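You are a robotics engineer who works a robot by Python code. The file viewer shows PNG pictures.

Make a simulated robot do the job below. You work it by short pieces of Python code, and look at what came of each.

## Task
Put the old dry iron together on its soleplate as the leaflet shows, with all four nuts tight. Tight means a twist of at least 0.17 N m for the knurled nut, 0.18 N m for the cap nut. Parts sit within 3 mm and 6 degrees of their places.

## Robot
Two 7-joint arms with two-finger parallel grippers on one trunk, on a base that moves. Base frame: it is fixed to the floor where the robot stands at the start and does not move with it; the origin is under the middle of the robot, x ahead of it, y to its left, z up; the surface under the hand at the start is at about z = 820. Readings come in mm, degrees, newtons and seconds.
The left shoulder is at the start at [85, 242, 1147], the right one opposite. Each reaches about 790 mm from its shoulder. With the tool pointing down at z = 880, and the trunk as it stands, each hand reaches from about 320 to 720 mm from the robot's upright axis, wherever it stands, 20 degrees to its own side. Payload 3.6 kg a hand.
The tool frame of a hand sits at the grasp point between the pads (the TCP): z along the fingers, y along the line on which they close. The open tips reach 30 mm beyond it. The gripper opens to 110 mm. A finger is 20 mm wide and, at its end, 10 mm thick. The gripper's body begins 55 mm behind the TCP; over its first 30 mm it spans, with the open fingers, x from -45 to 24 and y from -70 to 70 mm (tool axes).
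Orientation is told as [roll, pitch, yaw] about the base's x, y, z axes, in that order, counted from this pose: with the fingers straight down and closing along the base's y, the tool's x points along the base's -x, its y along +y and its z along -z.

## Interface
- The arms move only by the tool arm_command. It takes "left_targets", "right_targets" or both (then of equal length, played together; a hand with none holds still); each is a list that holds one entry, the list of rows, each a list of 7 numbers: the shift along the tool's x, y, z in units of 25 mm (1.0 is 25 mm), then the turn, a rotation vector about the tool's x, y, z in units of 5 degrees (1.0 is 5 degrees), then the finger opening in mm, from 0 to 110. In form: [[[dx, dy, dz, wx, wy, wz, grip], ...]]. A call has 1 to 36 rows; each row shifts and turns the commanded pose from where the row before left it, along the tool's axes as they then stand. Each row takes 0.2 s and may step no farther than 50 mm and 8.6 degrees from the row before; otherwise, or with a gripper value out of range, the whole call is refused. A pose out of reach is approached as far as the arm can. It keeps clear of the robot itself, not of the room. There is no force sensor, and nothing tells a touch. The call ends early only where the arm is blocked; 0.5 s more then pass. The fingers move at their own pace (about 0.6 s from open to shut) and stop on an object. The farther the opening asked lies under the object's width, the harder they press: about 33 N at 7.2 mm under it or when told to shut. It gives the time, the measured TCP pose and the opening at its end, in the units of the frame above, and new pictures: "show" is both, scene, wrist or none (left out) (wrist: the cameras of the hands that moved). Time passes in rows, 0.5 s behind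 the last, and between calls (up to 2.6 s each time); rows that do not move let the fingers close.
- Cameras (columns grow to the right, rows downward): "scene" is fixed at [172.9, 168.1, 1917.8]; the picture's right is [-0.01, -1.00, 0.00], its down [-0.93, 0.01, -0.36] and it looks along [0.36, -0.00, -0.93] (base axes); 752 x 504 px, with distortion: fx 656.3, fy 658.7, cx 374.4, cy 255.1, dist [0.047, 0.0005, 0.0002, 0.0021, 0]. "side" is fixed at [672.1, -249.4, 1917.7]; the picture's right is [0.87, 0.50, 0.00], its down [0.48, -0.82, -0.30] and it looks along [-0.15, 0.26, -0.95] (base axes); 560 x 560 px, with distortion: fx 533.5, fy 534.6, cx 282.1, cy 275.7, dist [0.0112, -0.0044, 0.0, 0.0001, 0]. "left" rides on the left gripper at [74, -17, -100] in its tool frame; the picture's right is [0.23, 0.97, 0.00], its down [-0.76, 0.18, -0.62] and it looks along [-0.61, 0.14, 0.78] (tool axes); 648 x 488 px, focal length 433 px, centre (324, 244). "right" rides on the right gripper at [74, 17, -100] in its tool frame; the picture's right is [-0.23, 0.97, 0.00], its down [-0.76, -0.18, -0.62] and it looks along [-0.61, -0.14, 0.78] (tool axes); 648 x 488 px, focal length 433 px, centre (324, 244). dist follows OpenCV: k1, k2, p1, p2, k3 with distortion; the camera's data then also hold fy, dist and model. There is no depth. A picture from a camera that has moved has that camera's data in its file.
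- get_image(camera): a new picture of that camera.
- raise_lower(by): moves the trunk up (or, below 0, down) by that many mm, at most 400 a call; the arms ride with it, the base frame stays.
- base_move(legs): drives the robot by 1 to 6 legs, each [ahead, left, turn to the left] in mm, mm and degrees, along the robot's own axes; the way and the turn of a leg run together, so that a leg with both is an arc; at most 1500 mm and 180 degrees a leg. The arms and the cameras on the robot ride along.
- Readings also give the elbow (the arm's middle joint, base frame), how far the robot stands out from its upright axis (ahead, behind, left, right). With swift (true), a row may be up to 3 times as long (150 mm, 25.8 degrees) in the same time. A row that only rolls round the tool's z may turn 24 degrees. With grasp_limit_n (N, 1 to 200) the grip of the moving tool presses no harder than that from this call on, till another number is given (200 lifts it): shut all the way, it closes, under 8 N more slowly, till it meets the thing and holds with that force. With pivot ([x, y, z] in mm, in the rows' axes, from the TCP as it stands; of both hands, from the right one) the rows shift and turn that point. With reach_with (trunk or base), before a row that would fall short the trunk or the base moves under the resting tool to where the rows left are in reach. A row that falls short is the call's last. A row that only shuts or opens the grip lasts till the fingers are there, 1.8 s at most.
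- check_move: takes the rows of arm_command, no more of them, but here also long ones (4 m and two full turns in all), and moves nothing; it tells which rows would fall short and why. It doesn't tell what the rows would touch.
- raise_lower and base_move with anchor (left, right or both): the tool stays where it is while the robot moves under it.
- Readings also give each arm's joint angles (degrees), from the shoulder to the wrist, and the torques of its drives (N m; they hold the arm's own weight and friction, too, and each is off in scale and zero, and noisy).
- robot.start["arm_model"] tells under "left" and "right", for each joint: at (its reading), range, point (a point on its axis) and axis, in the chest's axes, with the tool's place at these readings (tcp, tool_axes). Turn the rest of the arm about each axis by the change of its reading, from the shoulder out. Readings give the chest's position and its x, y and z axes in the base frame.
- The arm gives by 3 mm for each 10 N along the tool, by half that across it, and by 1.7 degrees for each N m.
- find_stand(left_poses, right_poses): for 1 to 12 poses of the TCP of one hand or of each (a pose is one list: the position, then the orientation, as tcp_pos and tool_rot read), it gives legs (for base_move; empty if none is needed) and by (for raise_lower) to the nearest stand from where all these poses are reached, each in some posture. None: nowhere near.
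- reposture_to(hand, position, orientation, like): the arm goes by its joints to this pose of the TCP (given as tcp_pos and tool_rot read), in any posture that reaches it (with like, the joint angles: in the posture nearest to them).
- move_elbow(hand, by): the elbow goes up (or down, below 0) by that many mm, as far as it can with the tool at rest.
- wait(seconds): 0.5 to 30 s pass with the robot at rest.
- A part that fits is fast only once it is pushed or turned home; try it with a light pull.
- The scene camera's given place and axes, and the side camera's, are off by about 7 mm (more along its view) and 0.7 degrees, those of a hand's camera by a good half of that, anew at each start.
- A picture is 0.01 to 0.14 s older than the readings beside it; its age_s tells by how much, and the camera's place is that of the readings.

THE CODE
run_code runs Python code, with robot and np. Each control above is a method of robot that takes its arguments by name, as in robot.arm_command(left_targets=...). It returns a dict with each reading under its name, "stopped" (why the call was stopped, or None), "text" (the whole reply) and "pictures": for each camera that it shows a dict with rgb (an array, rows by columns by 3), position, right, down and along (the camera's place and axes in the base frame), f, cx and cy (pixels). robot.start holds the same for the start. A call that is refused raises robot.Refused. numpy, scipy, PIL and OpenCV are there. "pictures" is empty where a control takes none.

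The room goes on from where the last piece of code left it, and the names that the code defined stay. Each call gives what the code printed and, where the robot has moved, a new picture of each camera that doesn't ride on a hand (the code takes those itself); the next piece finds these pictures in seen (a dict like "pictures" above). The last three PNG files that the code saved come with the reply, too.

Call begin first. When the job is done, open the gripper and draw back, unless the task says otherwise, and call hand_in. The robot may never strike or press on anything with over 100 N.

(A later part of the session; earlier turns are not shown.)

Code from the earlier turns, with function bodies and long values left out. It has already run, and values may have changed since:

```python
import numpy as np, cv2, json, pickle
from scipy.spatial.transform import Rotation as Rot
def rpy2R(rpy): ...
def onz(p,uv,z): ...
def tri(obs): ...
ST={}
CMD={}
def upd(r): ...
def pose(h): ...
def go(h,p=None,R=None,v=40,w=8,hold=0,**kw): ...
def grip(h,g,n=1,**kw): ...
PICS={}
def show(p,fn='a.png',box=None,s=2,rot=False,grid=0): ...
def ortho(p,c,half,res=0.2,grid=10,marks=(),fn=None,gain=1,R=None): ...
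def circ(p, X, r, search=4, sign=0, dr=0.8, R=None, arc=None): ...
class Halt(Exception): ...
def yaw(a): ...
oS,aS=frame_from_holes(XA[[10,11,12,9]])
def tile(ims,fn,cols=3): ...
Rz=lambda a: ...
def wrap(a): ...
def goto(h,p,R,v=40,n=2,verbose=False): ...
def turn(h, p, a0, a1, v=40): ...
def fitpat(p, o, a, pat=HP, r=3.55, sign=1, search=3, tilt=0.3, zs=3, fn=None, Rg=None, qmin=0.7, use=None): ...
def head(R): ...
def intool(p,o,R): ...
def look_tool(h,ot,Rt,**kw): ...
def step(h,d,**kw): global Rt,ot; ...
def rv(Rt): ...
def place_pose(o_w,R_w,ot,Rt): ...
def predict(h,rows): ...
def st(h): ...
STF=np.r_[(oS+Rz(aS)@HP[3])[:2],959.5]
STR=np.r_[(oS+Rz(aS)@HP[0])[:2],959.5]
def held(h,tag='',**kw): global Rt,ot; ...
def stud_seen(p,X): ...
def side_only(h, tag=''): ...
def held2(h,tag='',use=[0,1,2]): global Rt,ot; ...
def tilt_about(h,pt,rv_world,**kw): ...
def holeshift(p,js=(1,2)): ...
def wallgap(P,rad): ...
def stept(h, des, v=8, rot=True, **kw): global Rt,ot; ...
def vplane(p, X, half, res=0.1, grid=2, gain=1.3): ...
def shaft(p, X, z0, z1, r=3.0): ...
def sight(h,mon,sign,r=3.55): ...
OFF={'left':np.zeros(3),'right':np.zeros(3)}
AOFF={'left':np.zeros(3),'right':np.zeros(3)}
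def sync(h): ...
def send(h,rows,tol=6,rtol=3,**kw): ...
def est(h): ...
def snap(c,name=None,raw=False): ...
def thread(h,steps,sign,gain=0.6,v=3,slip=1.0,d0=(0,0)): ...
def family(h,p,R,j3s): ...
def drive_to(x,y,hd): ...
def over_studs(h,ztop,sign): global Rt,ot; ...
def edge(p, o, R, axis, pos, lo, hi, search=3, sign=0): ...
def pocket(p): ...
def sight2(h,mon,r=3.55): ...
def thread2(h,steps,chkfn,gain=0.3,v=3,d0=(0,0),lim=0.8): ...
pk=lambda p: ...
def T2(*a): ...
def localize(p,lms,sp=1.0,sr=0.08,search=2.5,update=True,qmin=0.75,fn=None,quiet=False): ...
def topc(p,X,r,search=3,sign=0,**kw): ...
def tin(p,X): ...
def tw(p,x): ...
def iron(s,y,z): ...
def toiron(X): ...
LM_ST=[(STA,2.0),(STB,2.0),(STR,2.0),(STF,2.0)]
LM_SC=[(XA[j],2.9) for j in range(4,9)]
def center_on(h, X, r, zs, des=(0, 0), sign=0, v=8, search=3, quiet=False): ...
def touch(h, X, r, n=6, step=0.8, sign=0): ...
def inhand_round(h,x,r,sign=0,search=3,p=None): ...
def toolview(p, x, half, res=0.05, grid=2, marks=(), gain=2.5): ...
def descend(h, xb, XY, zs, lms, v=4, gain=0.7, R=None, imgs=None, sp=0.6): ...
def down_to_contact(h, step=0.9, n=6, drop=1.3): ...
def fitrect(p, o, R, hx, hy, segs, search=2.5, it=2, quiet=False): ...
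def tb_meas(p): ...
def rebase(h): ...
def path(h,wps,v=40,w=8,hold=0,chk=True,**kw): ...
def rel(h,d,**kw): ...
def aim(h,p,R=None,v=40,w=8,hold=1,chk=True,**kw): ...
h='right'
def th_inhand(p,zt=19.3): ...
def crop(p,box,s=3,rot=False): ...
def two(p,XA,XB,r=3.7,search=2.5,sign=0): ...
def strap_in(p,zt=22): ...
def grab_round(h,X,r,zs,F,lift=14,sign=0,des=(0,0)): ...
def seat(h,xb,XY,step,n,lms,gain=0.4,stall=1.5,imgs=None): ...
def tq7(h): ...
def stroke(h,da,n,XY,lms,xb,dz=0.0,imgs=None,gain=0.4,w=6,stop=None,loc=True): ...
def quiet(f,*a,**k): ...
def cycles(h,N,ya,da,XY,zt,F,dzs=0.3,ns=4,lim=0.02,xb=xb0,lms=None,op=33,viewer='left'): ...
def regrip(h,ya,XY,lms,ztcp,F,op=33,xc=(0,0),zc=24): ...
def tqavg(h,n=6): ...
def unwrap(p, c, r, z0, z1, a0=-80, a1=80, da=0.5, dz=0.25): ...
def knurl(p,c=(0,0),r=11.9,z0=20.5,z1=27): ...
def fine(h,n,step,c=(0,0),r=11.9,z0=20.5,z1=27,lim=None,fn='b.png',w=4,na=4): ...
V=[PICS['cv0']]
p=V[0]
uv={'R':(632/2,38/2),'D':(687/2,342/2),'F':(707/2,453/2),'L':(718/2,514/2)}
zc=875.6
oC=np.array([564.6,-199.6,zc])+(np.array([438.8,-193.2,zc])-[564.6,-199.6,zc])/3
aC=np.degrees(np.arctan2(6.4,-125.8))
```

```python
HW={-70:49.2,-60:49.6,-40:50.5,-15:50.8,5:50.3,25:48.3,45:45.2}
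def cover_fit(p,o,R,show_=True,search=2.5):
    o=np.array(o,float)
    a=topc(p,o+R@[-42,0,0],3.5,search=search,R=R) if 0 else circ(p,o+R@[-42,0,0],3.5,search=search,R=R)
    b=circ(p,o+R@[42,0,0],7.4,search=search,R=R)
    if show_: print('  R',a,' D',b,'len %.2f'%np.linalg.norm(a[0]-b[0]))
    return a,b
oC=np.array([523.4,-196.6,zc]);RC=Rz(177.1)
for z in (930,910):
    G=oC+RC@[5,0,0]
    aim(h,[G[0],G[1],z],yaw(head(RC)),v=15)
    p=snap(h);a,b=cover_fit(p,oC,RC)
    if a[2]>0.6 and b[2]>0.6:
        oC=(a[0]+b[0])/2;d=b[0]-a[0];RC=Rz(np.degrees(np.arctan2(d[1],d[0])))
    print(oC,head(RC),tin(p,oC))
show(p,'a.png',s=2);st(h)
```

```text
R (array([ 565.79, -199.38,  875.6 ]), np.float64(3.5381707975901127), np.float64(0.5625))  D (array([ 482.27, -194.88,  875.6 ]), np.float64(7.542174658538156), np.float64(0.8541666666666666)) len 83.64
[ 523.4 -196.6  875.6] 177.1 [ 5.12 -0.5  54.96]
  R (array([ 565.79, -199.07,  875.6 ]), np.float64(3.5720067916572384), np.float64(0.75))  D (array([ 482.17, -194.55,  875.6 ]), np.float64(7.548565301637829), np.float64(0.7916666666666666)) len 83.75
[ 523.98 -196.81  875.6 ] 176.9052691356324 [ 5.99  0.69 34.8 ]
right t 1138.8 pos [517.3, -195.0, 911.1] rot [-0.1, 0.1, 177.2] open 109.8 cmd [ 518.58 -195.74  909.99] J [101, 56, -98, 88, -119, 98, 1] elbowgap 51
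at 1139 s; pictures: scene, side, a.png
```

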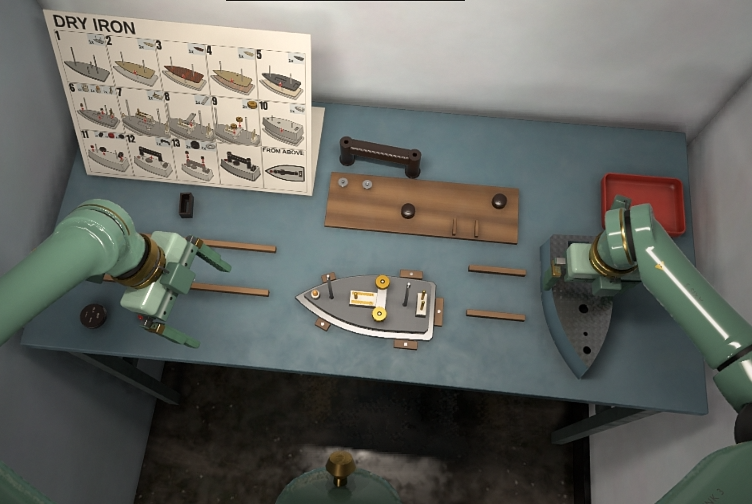

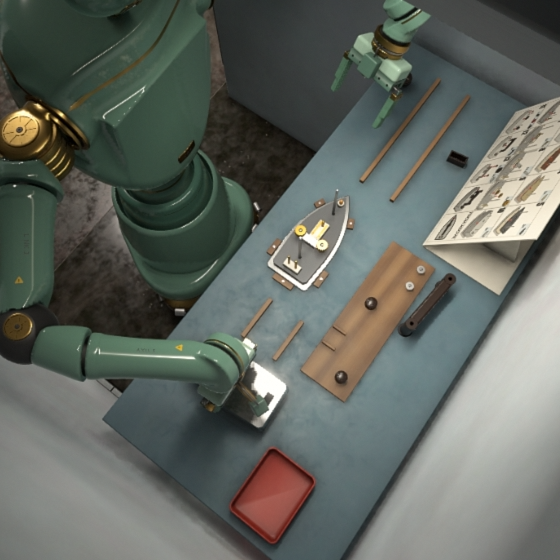

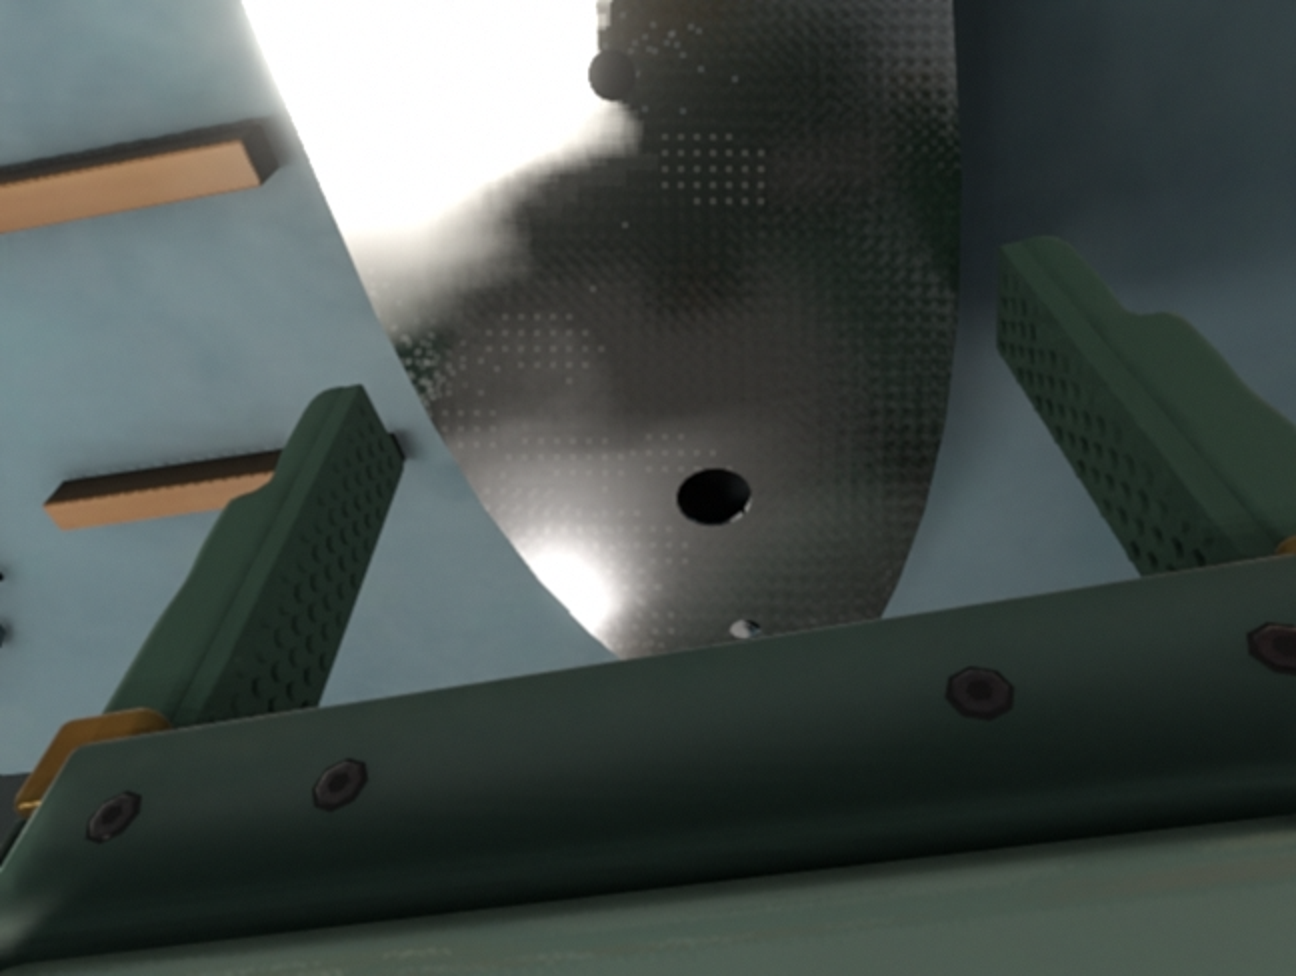

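```python
o0=oC.copy();o0[2]=820
ortho(V[2],o0+RC@[-50,0,0],70,res=0.12,grid=10,fn='a.png',R=RC,gain=1.5)
ortho(V[1],o0+RC@[-50,0,0],70,res=0.12,grid=10,fn='b.png',R=RC,gain=1.5)
print(RC.T@(V[2]['position']-oC),RC.T@(V[1]['position']-oC))
```

```text
[-143.2   -41.04  199.42] [-145.15    8.24  228.55]
at 1139 s; pictures: a.png, b.png
```

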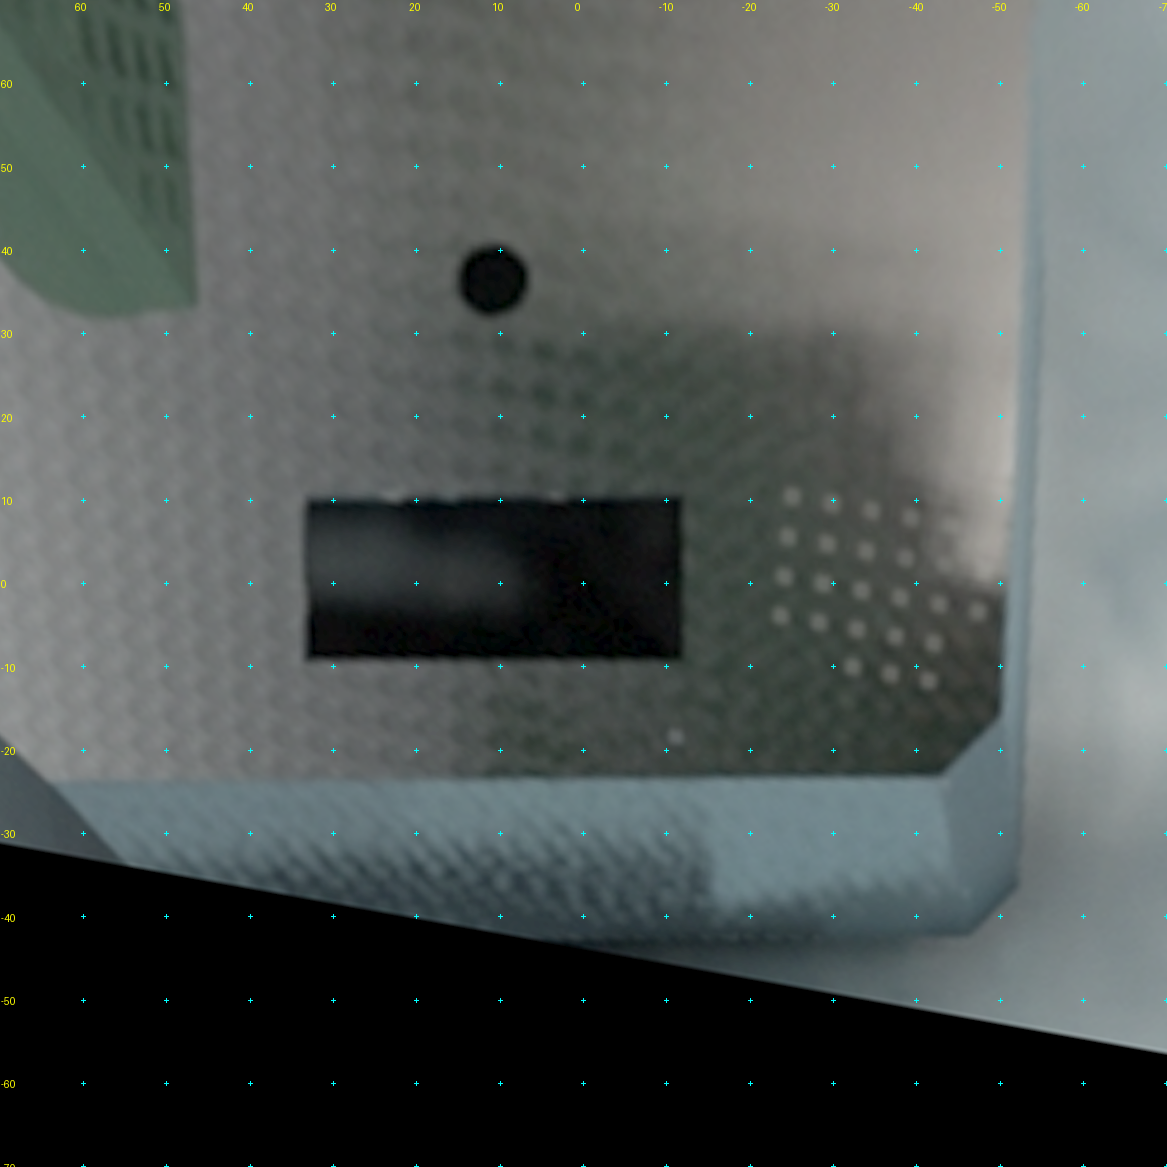

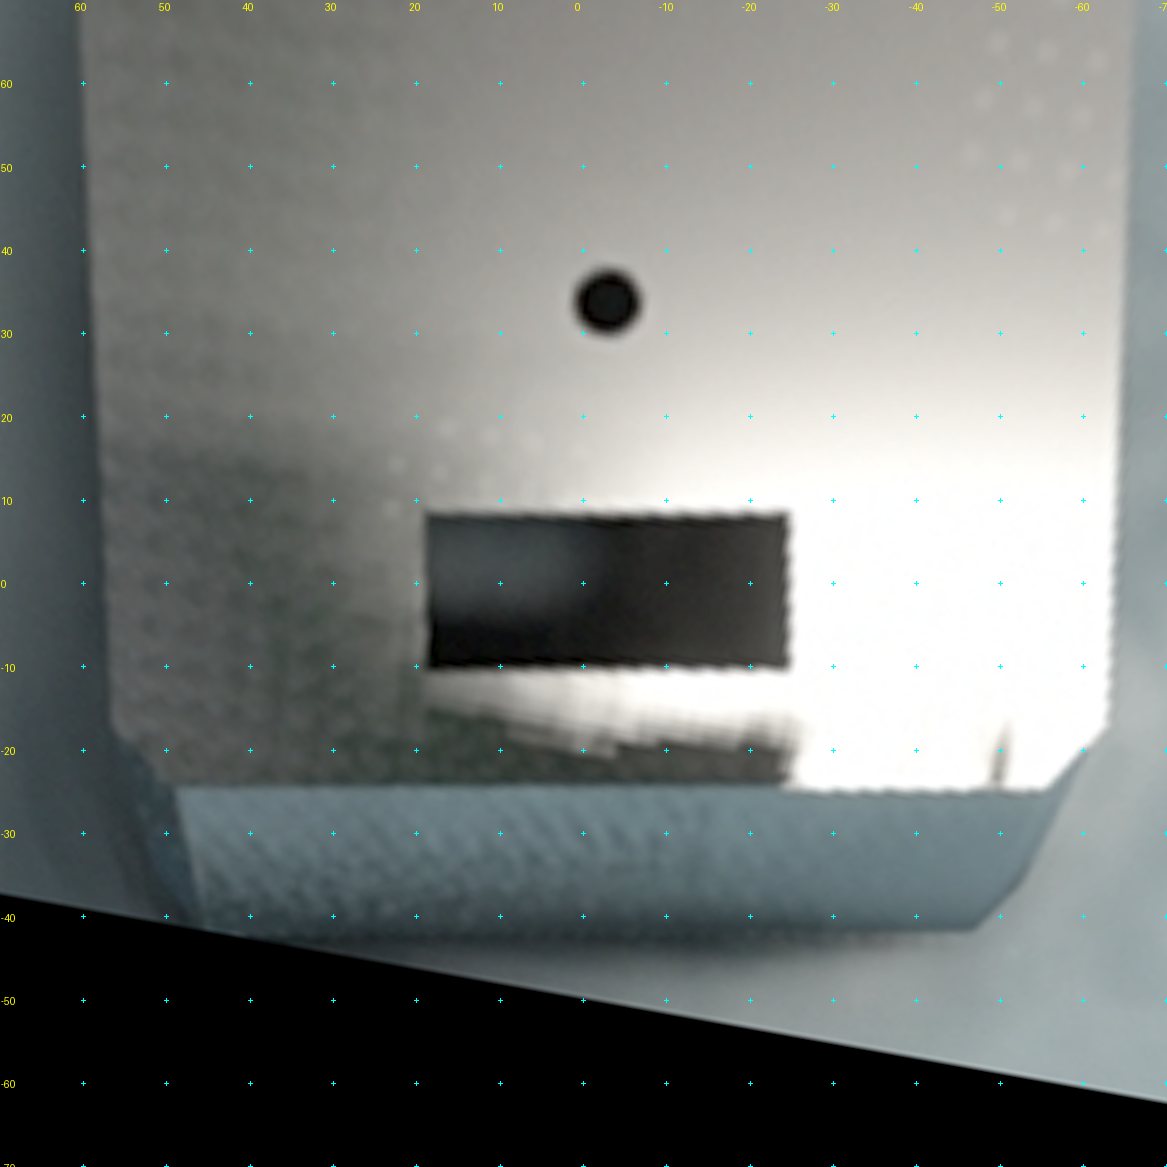

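```python
for z in (907,890):
    G=oC+RC@[12,0,0]
    aim(h,[G[0],G[1],z],yaw(head(RC)),v=8,chk=False)
    p=snap(h);a,b=cover_fit(p,oC,RC)
    if a[2]>0.6 and b[2]>0.6:
        oC=(a[0]+b[0])/2;d=b[0]-a[0];RC=Rz(np.degrees(np.arctan2(d[1],d[0])))
    print(oC,head(RC),tin(p,oC))
st(h);print(ST['right_joint torques'])
show(p,'a.png',s=2)
```

```text
R (array([ 566.08, -199.  ,  875.6 ]), np.float64(3.5527117938327795), np.float64(0.6458333333333334))  D (array([ 482.34, -194.82,  875.6 ]), np.float64(7.578463231464881), np.float64(0.8125)) len 83.84
[ 524.21 -196.91  875.6 ] 177.14251537405013 [11.97  0.24 31.7 ]
  R (array([ 565.06, -199.18,  875.6 ]), np.float64(3.5444727733034265), np.float64(0.5833333333333334))  D (array([ 481.34, -194.88,  875.6 ]), np.float64(7.6063683776963815), np.float64(0.7916666666666666)) len 83.83
[ 524.21 -196.91  875.6 ] 177.14251537405013 [11.75  0.11 14.61]
right t 1140.4 pos [513.1, -196.0, 890.7] rot [0.0, -0.4, 177.0] open 109.8 cmd [ 512.58 -196.43  889.31] J [98, 56, -99, 88, -120, 96, 3] elbowgap 53
[12.2, 1.58, 6.1, 0.71, -0.03, -0.19, -0.24]
at 1140 s; pictures: scene, side, a.png
```

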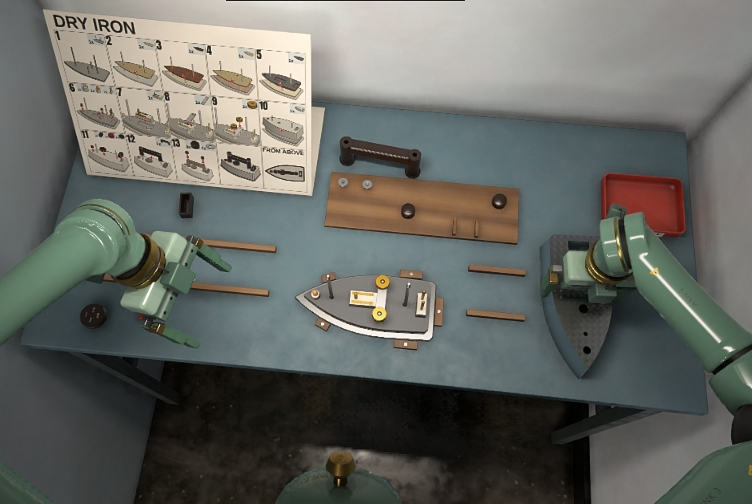

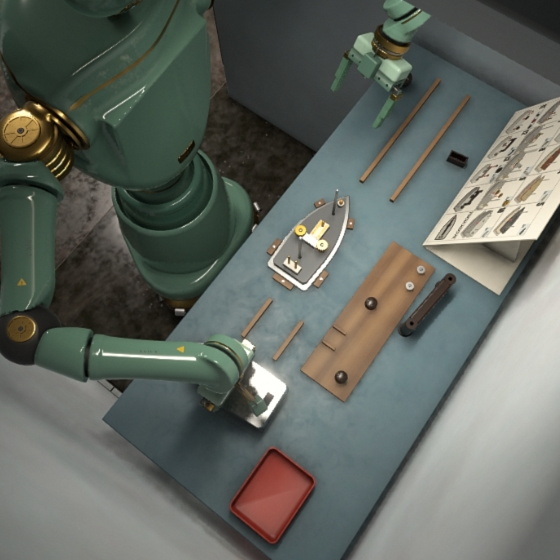

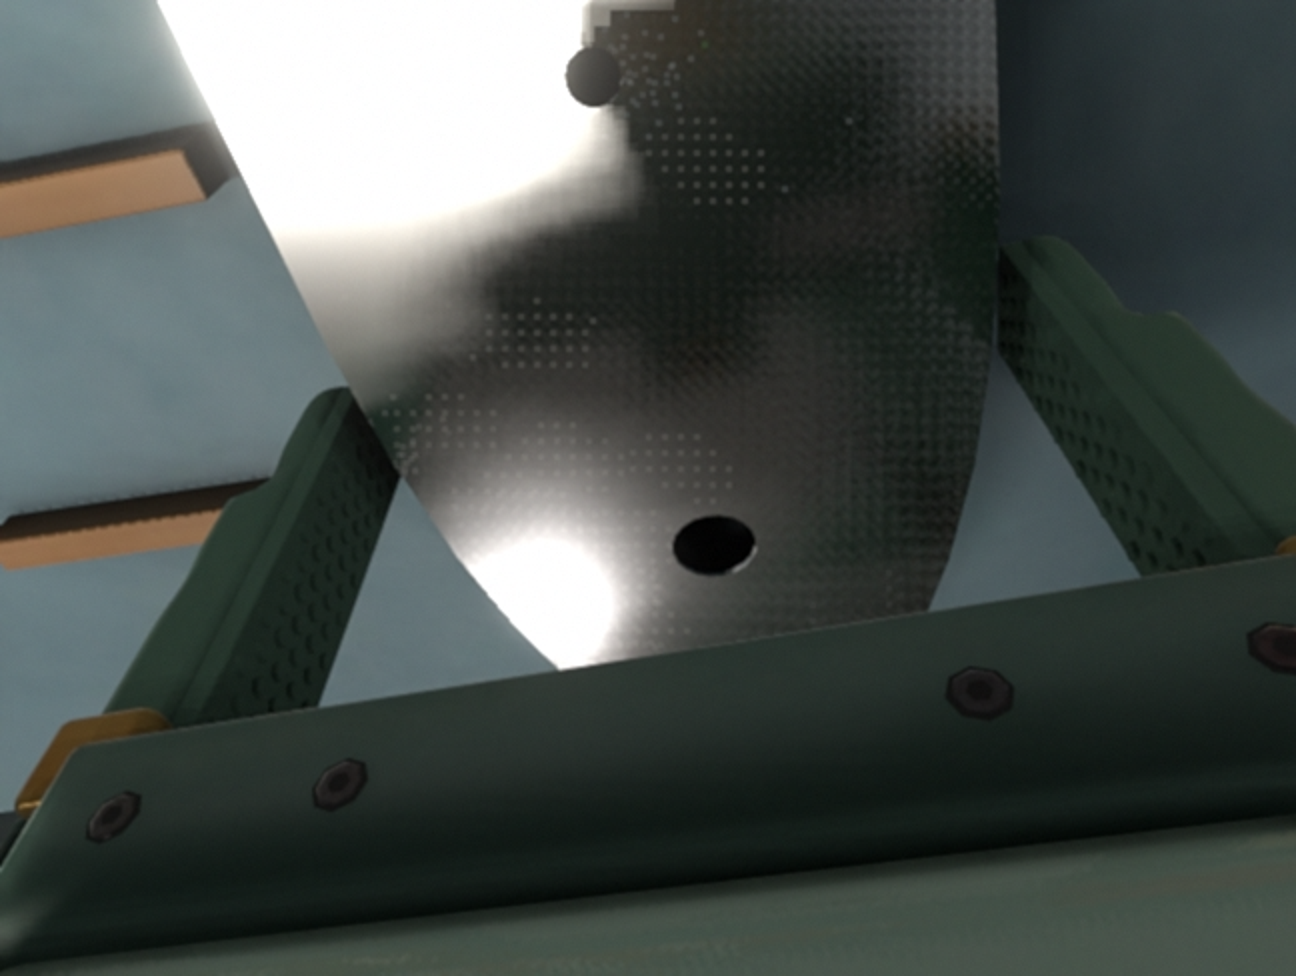

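```python
def cov_in(p,zt=14.6,x0=11.8,y0=0,pr=True):
    a=inhand_round(h,[x0+42,y0,zt],3.5,p=p,search=3);b=inhand_round(h,[x0-42,y0,zt],7.5,p=p,search=3)
    if pr: print('  R',a,'D',b,'len %.2f'%np.linalg.norm(a[0]-b[0]),'yaw %.2f'%np.degrees(np.arctan2(a[0][1]-b[0][1],a[0][0]-b[0][0])))
    return a,b
cov_in(snap(h))
grip(h,0,2,grasp_limit_n=200)
p0=snap(h,'cv1');st(h);cov_in(p0)
rel(h,[0,0,3],v=2,hold=1,chk=False);p1=snap(h);cov_in(p1);print(ST['right_joint torques'])
rel(h,[0,0,4],v=2,hold=1,chk=False);p1=snap(h);cov_in(p1);print(ST['right_joint torques'])
upd(robot.wait(seconds=3));p2=snap(h);cov_in(p2);st(h)
show(p2,'a.png',s=2)
```

```text
R (array([52.62,  0.29, 14.6 ]), np.float64(3.54), np.float64(0.6)) D (array([-31.03,   0.3 ,  14.6 ]), np.float64(7.58), np.float64(0.79)) len 83.66 yaw -0.00
right t 1141.3 pos [512.9, -196.2, 890.4] rot [0.1, -0.4, 177.0] open 102.4 cmd [ 512.58 -196.43  889.31] J [98, 56, -99, 88, -120, 96, 3] elbowgap 53
  R (array([52.99, -0.04, 14.6 ]), np.float64(3.58), np.float64(0.62)) D (array([-30.86,   0.02,  14.6 ]), np.float64(7.62), np.float64(0.79)) len 83.85 yaw -0.04
  R (array([52.99, -0.02, 14.6 ]), np.float64(3.6), np.float64(0.65)) D (array([-30.87,   0.03,  14.6 ]), np.float64(7.62), np.float64(0.81)) len 83.86 yaw -0.03
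[14.66, 0.73, 6.28, -0.23, -0.02, -0.06, -0.26]
  R (array([52.99, -0.01, 14.6 ]), np.float64(3.59), np.float64(0.62)) D (array([-30.86,   0.01,  14.6 ]), np.float64(7.61), np.float64(0.81)) len 83.85 yaw -0.01
[13.41, 0.16, 6.98, 0.14, 0.08, -0.26, -0.28]
  R (array([52.98, -0.03, 14.6 ]), np.float64(3.58), np.float64(0.62)) D (array([-30.87,   0.01,  14.6 ]), np.float64(7.62), np.float64(0.81)) len 83.86 yaw -0.03
right t 1146.0 pos [513.4, -195.2, 897.0] rot [0.1, -0.4, 177.0] open 102.4 cmd [ 512.58 -196.43  896.31] J [99, 56, -98, 88, -120, 97, 2] elbowgap 51
at 1146 s; pictures: scene, side, a.png
```

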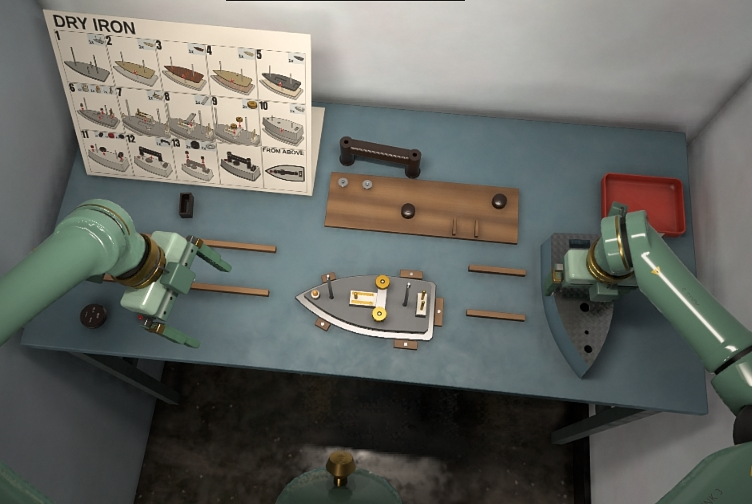

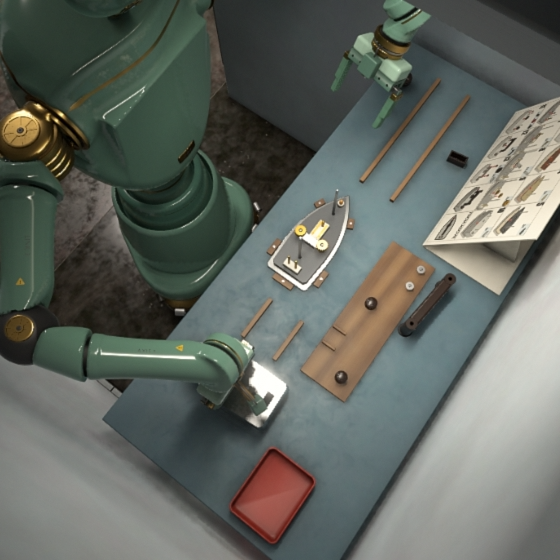

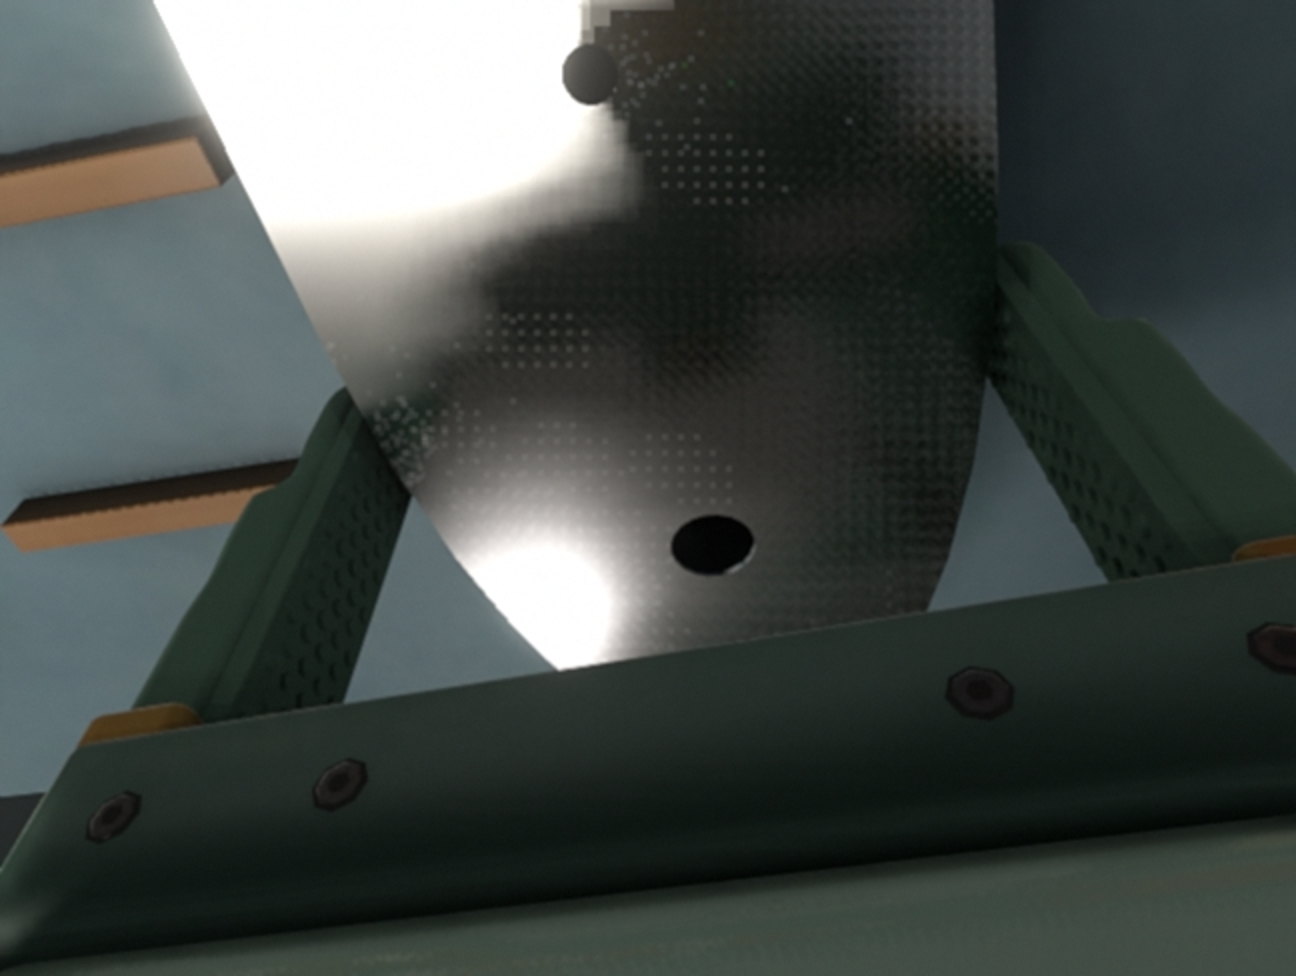

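```python
xC=np.array([11.05,0,14.7])
aim(h,[520,-190,1000],yaw(177),v=20);cov_in(snap(h),x0=11)
aim(h,[520,-120,1058],yaw(170),v=25)
aim(h,[520,20,1058],yaw(120),v=25,w=6)
aim(h,iron(11.05,0,1058),yaw(aS),v=25,w=6)
p=snap(h,'cv2');cov_in(p,x0=11);st(h)
show(p,'a.png',s=2)
show(snap('left'),'b.png',s=2,rot=True)
```

```text
R (array([52.97, -0.04, 14.6 ]), np.float64(3.61), np.float64(0.98)) D (array([-30.47,   0.01,  14.6 ]), np.float64(7.65), np.float64(0.6)) len 83.44 yaw -0.03
  R (array([53.03, -0.21, 14.6 ]), np.float64(3.78), np.float64(0.9)) D (array([-30.38,   0.2 ,  14.6 ]), np.float64(7.65), np.float64(0.75)) len 83.40 yaw -0.28
right t 1154.2 pos [504.4, 147.1, 1057.3] rot [-0.2, -0.2, 83.9] open 102.4 cmd [ 504.69  150.55 1058.  ] J [106, 12, -79, 83, -132, 128, 120] elbowgap 266
at 1154 s; pictures: scene, side, a.png, b.png
```

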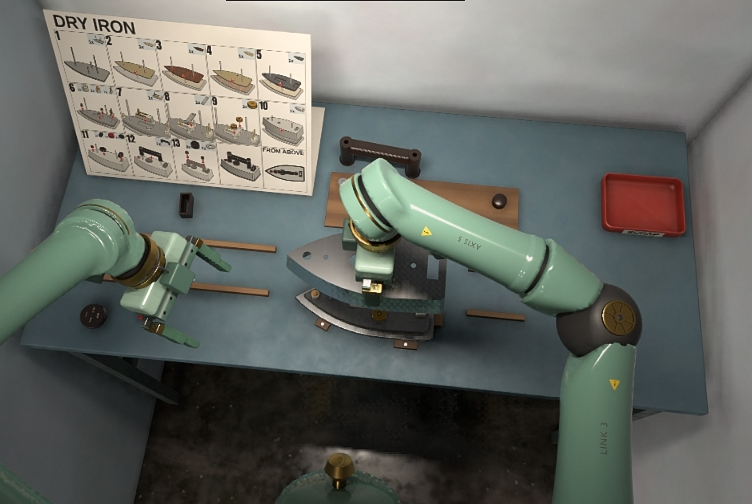

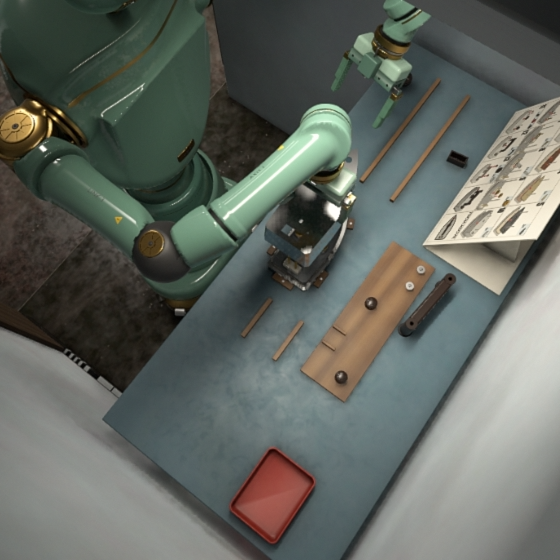

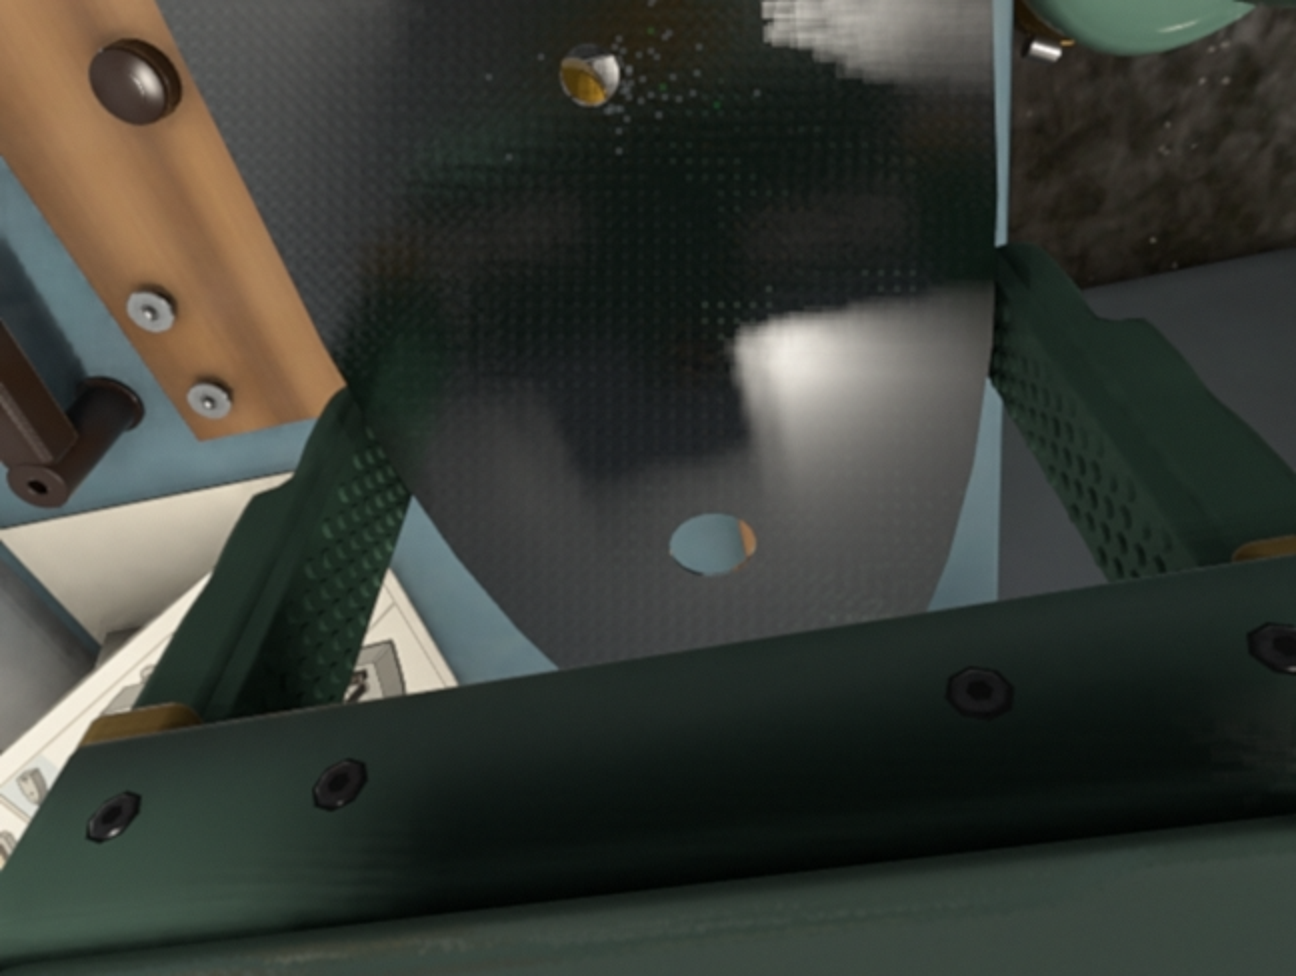

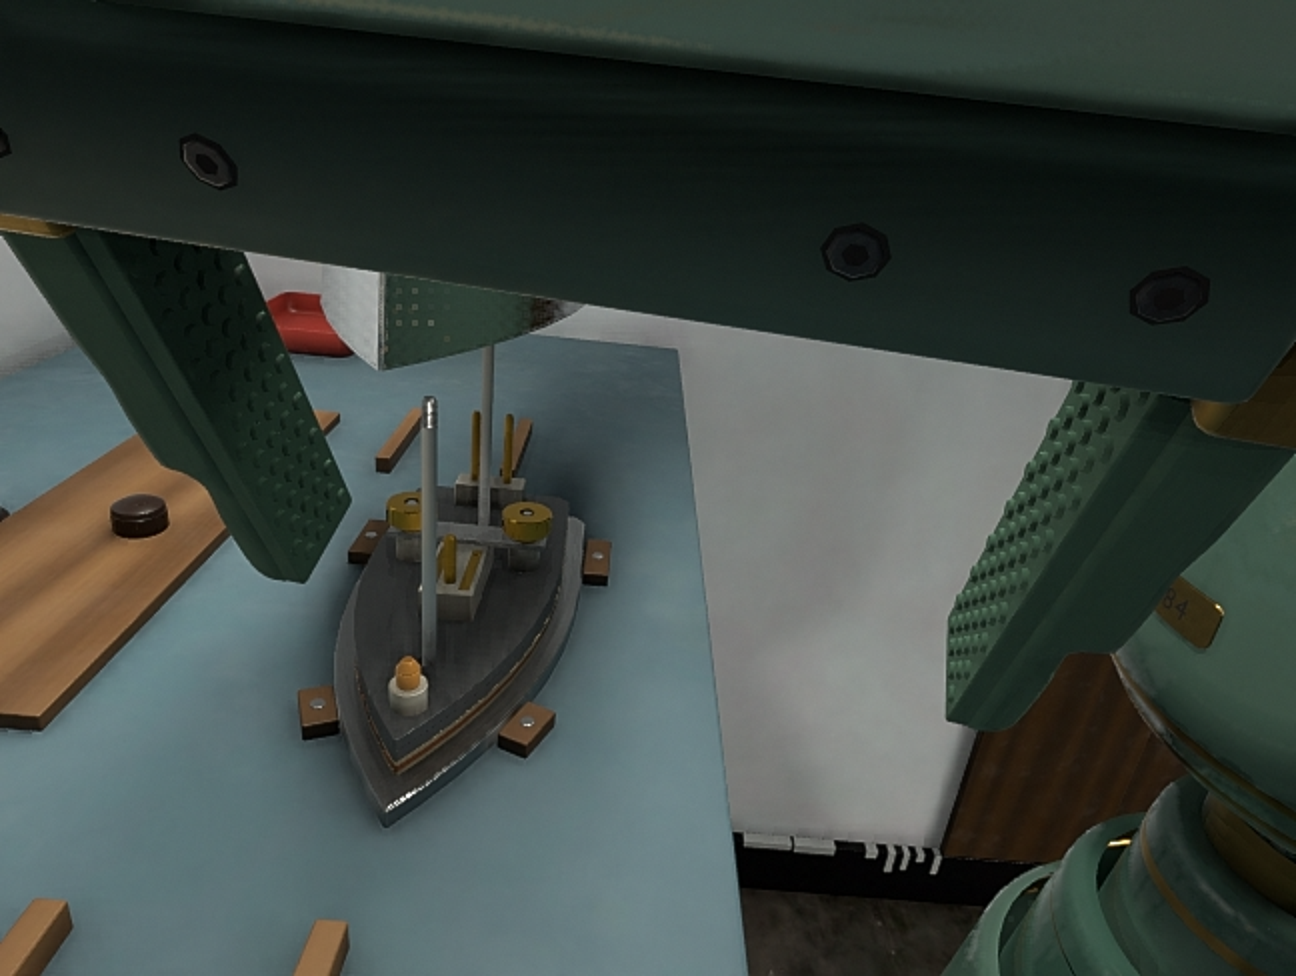

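```python
aim('left',[545,375,1065],rpy2R([0,-20,-96]),v=25);st('left')
pl,n=localize(snap('left','cvL0'),LM_ST+LM_SC,fn='c.png')
def avgpose(h,n=5):
    P=[];A=[]
    for k in range(n):
        go(h,CMD[h][0]+[0,0,0.3*(-1)**k],hold=0,chk=False);t,M=pose(h);P.append(t-CMD[h][0]);A.append(rv(M@CMD[h][1].T))
    OFF[h]=np.mean(P,0);AOFF[h]=np.mean(A,0);print('off',OFF[h],np.std(P,0),'aoff',AOFF[h],np.std(A,0))
aim(h,iron(11.05,0,1038),yaw(aS),v=10)
aim(h,iron(11.05,0,1010),yaw(aS),v=10,chk=False)
aim(h,iron(11.05,0,988),yaw(aS),v=8,chk=False)
avgpose(h)
p=snap(h,'cv3');cov_in(p,x0=11);st(h)
print('rear stud in tool',tin(p,STR))
show(p,'a.png',box=(260,0,340,80),s=10)
show(snap('left'),'b.png',s=2,rot=True)
```

```text
left t 1156.6 pos [545.9, 375.5, 1064.8] rot [0.1, -20.2, -96.3] open 110.2 cmd [ 545.  375. 1065.] J [111, 48, -89, 91, 145, -103, -16] elbowgap 108
 localize n 6 d [-0.88 -0.79  0.09] [-0.01  0.   -0.04] px 0.33
off [-0.    3.3   0.56] [0.04 0.05 0.15] aoff [ -0.18 179.84  -0.38] [0. 0. 0.]
  R (array([52.99, -0.16, 14.6 ]), np.float64(3.76), np.float64(0.75)) D (array([-30.77,   0.06,  14.6 ]), np.float64(7.88), np.float64(0.75)) len 83.76 yaw -0.15
right t 1161.5 pos [504.9, 153.1, 988.3] rot [-0.1, 0.4, 83.9] open 102.4 cmd [504.92 149.76 987.86] J [98, 12, -81, 85, -135, 122, 124] elbowgap 266
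rear stud in tool [ 54.21 -12.05 -28.99]
at 1162 s; pictures: scene, side, c.png, a.png, b.png
```

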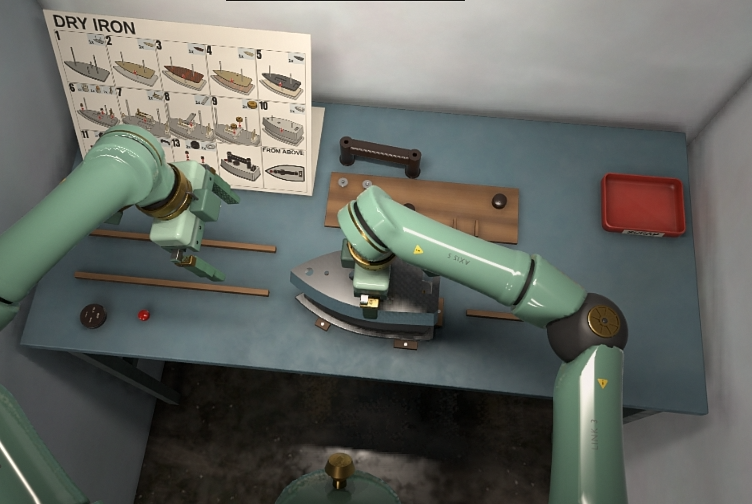

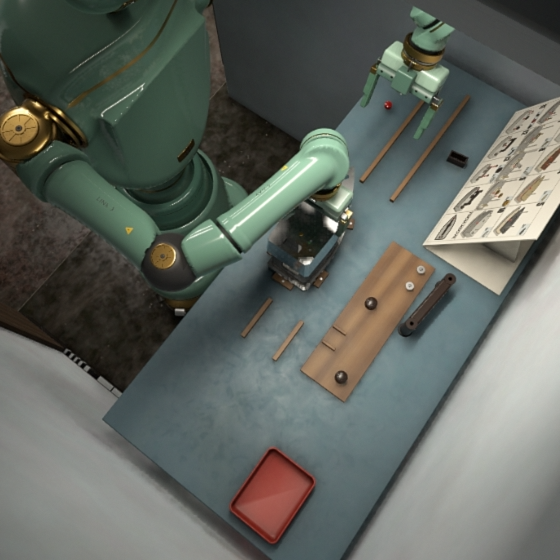

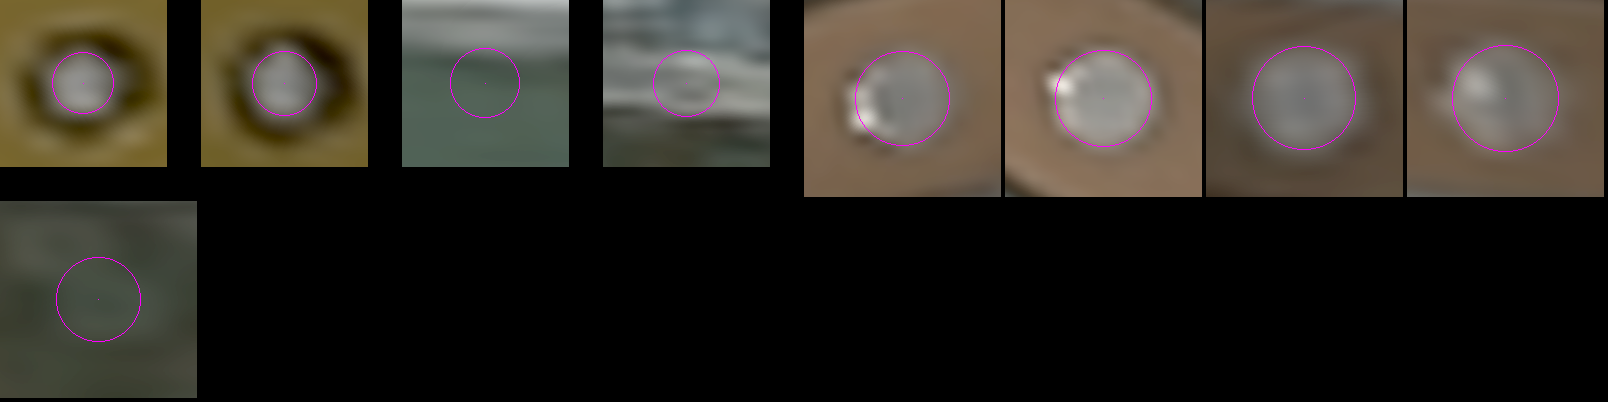

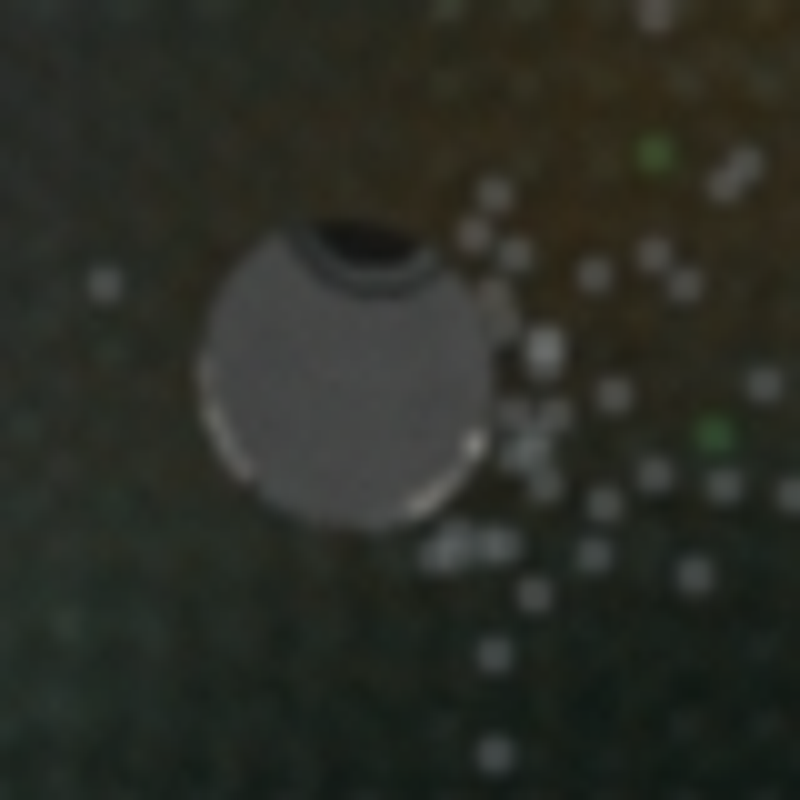

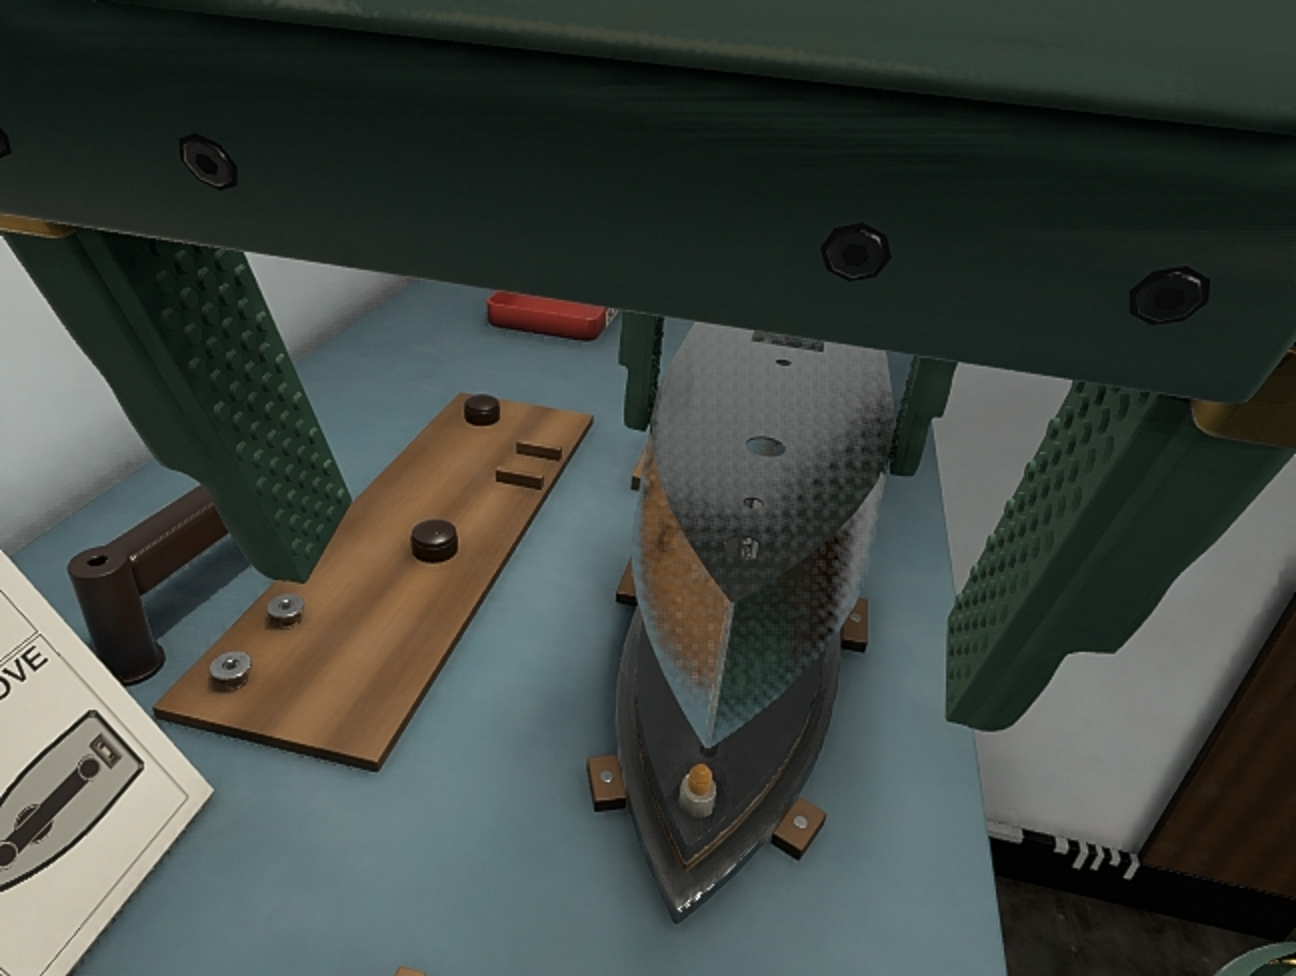

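```python
t,M=pose(h);AOFF[h]=Rot.from_matrix(M@CMD[h][1].T).as_rotvec(degrees=True);print(AOFF[h],OFF[h],est(h))
p=snap(h);print('rear stud in tool',tin(p,STR),'front',tin(p,STF))
def cov_left(z,guess=None,pr=True):
    pl,n=localize(snap('left'),LM_SC,quiet=True,update=False)
    t,M=est(h);out=[]
    for s_,r in ((-42,3.6),(42,7.5),(84,3.6),(111,6.5)):
        X=t+M@(xC+[-s_,0,0]);a=circ(pl,X,r,search=3);out.append(a)
        if pr: print('  s',s_,'left cam sees',toiron(a[0])-[s_,0,0],'r %.2f q %.2f'%(a[1],a[2]))
    return pl,out
pl,o=cov_left(0)
ortho(pl,iron(60,0,est(h)[0][2]-14.7),65,res=0.13,fn='b.png',R=Rz(aS),gain=1.5)
toolview(p,[53,0,tin(p,STR)[2]],8,marks=[tin(p,STR)]) if 0 else None
ortho(p,STR,8,res=0.02,grid=2,fn='a.png',R=Rz(aS),gain=2)
```

```text
[-0.24 -0.16  0.12] [-0.    3.3   0.56] (array([504.92, 153.06, 988.42]), array([[-0.11, -0.99,  0.  ],
       [-0.99,  0.11, -0.01],
       [ 0.01, -0.  , -1.  ]]))
rear stud in tool [55.37  0.11 29.31] front [-70.63  -0.13  28.43]
  s -42 left cam sees [ -0.95  -0.45 974.09] r 3.51 q 0.75
  s 42 left cam sees [  0.29  -0.08 973.5 ] r 7.99 q 0.75
  s 84 left cam sees [  0.7    0.23 973.21] r 3.66 q 0.71
  s 111 left cam sees [  1.78   0.12 973.02] r 6.26 q 0.38
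at 1162 s; pictures: b.png, a.png
```

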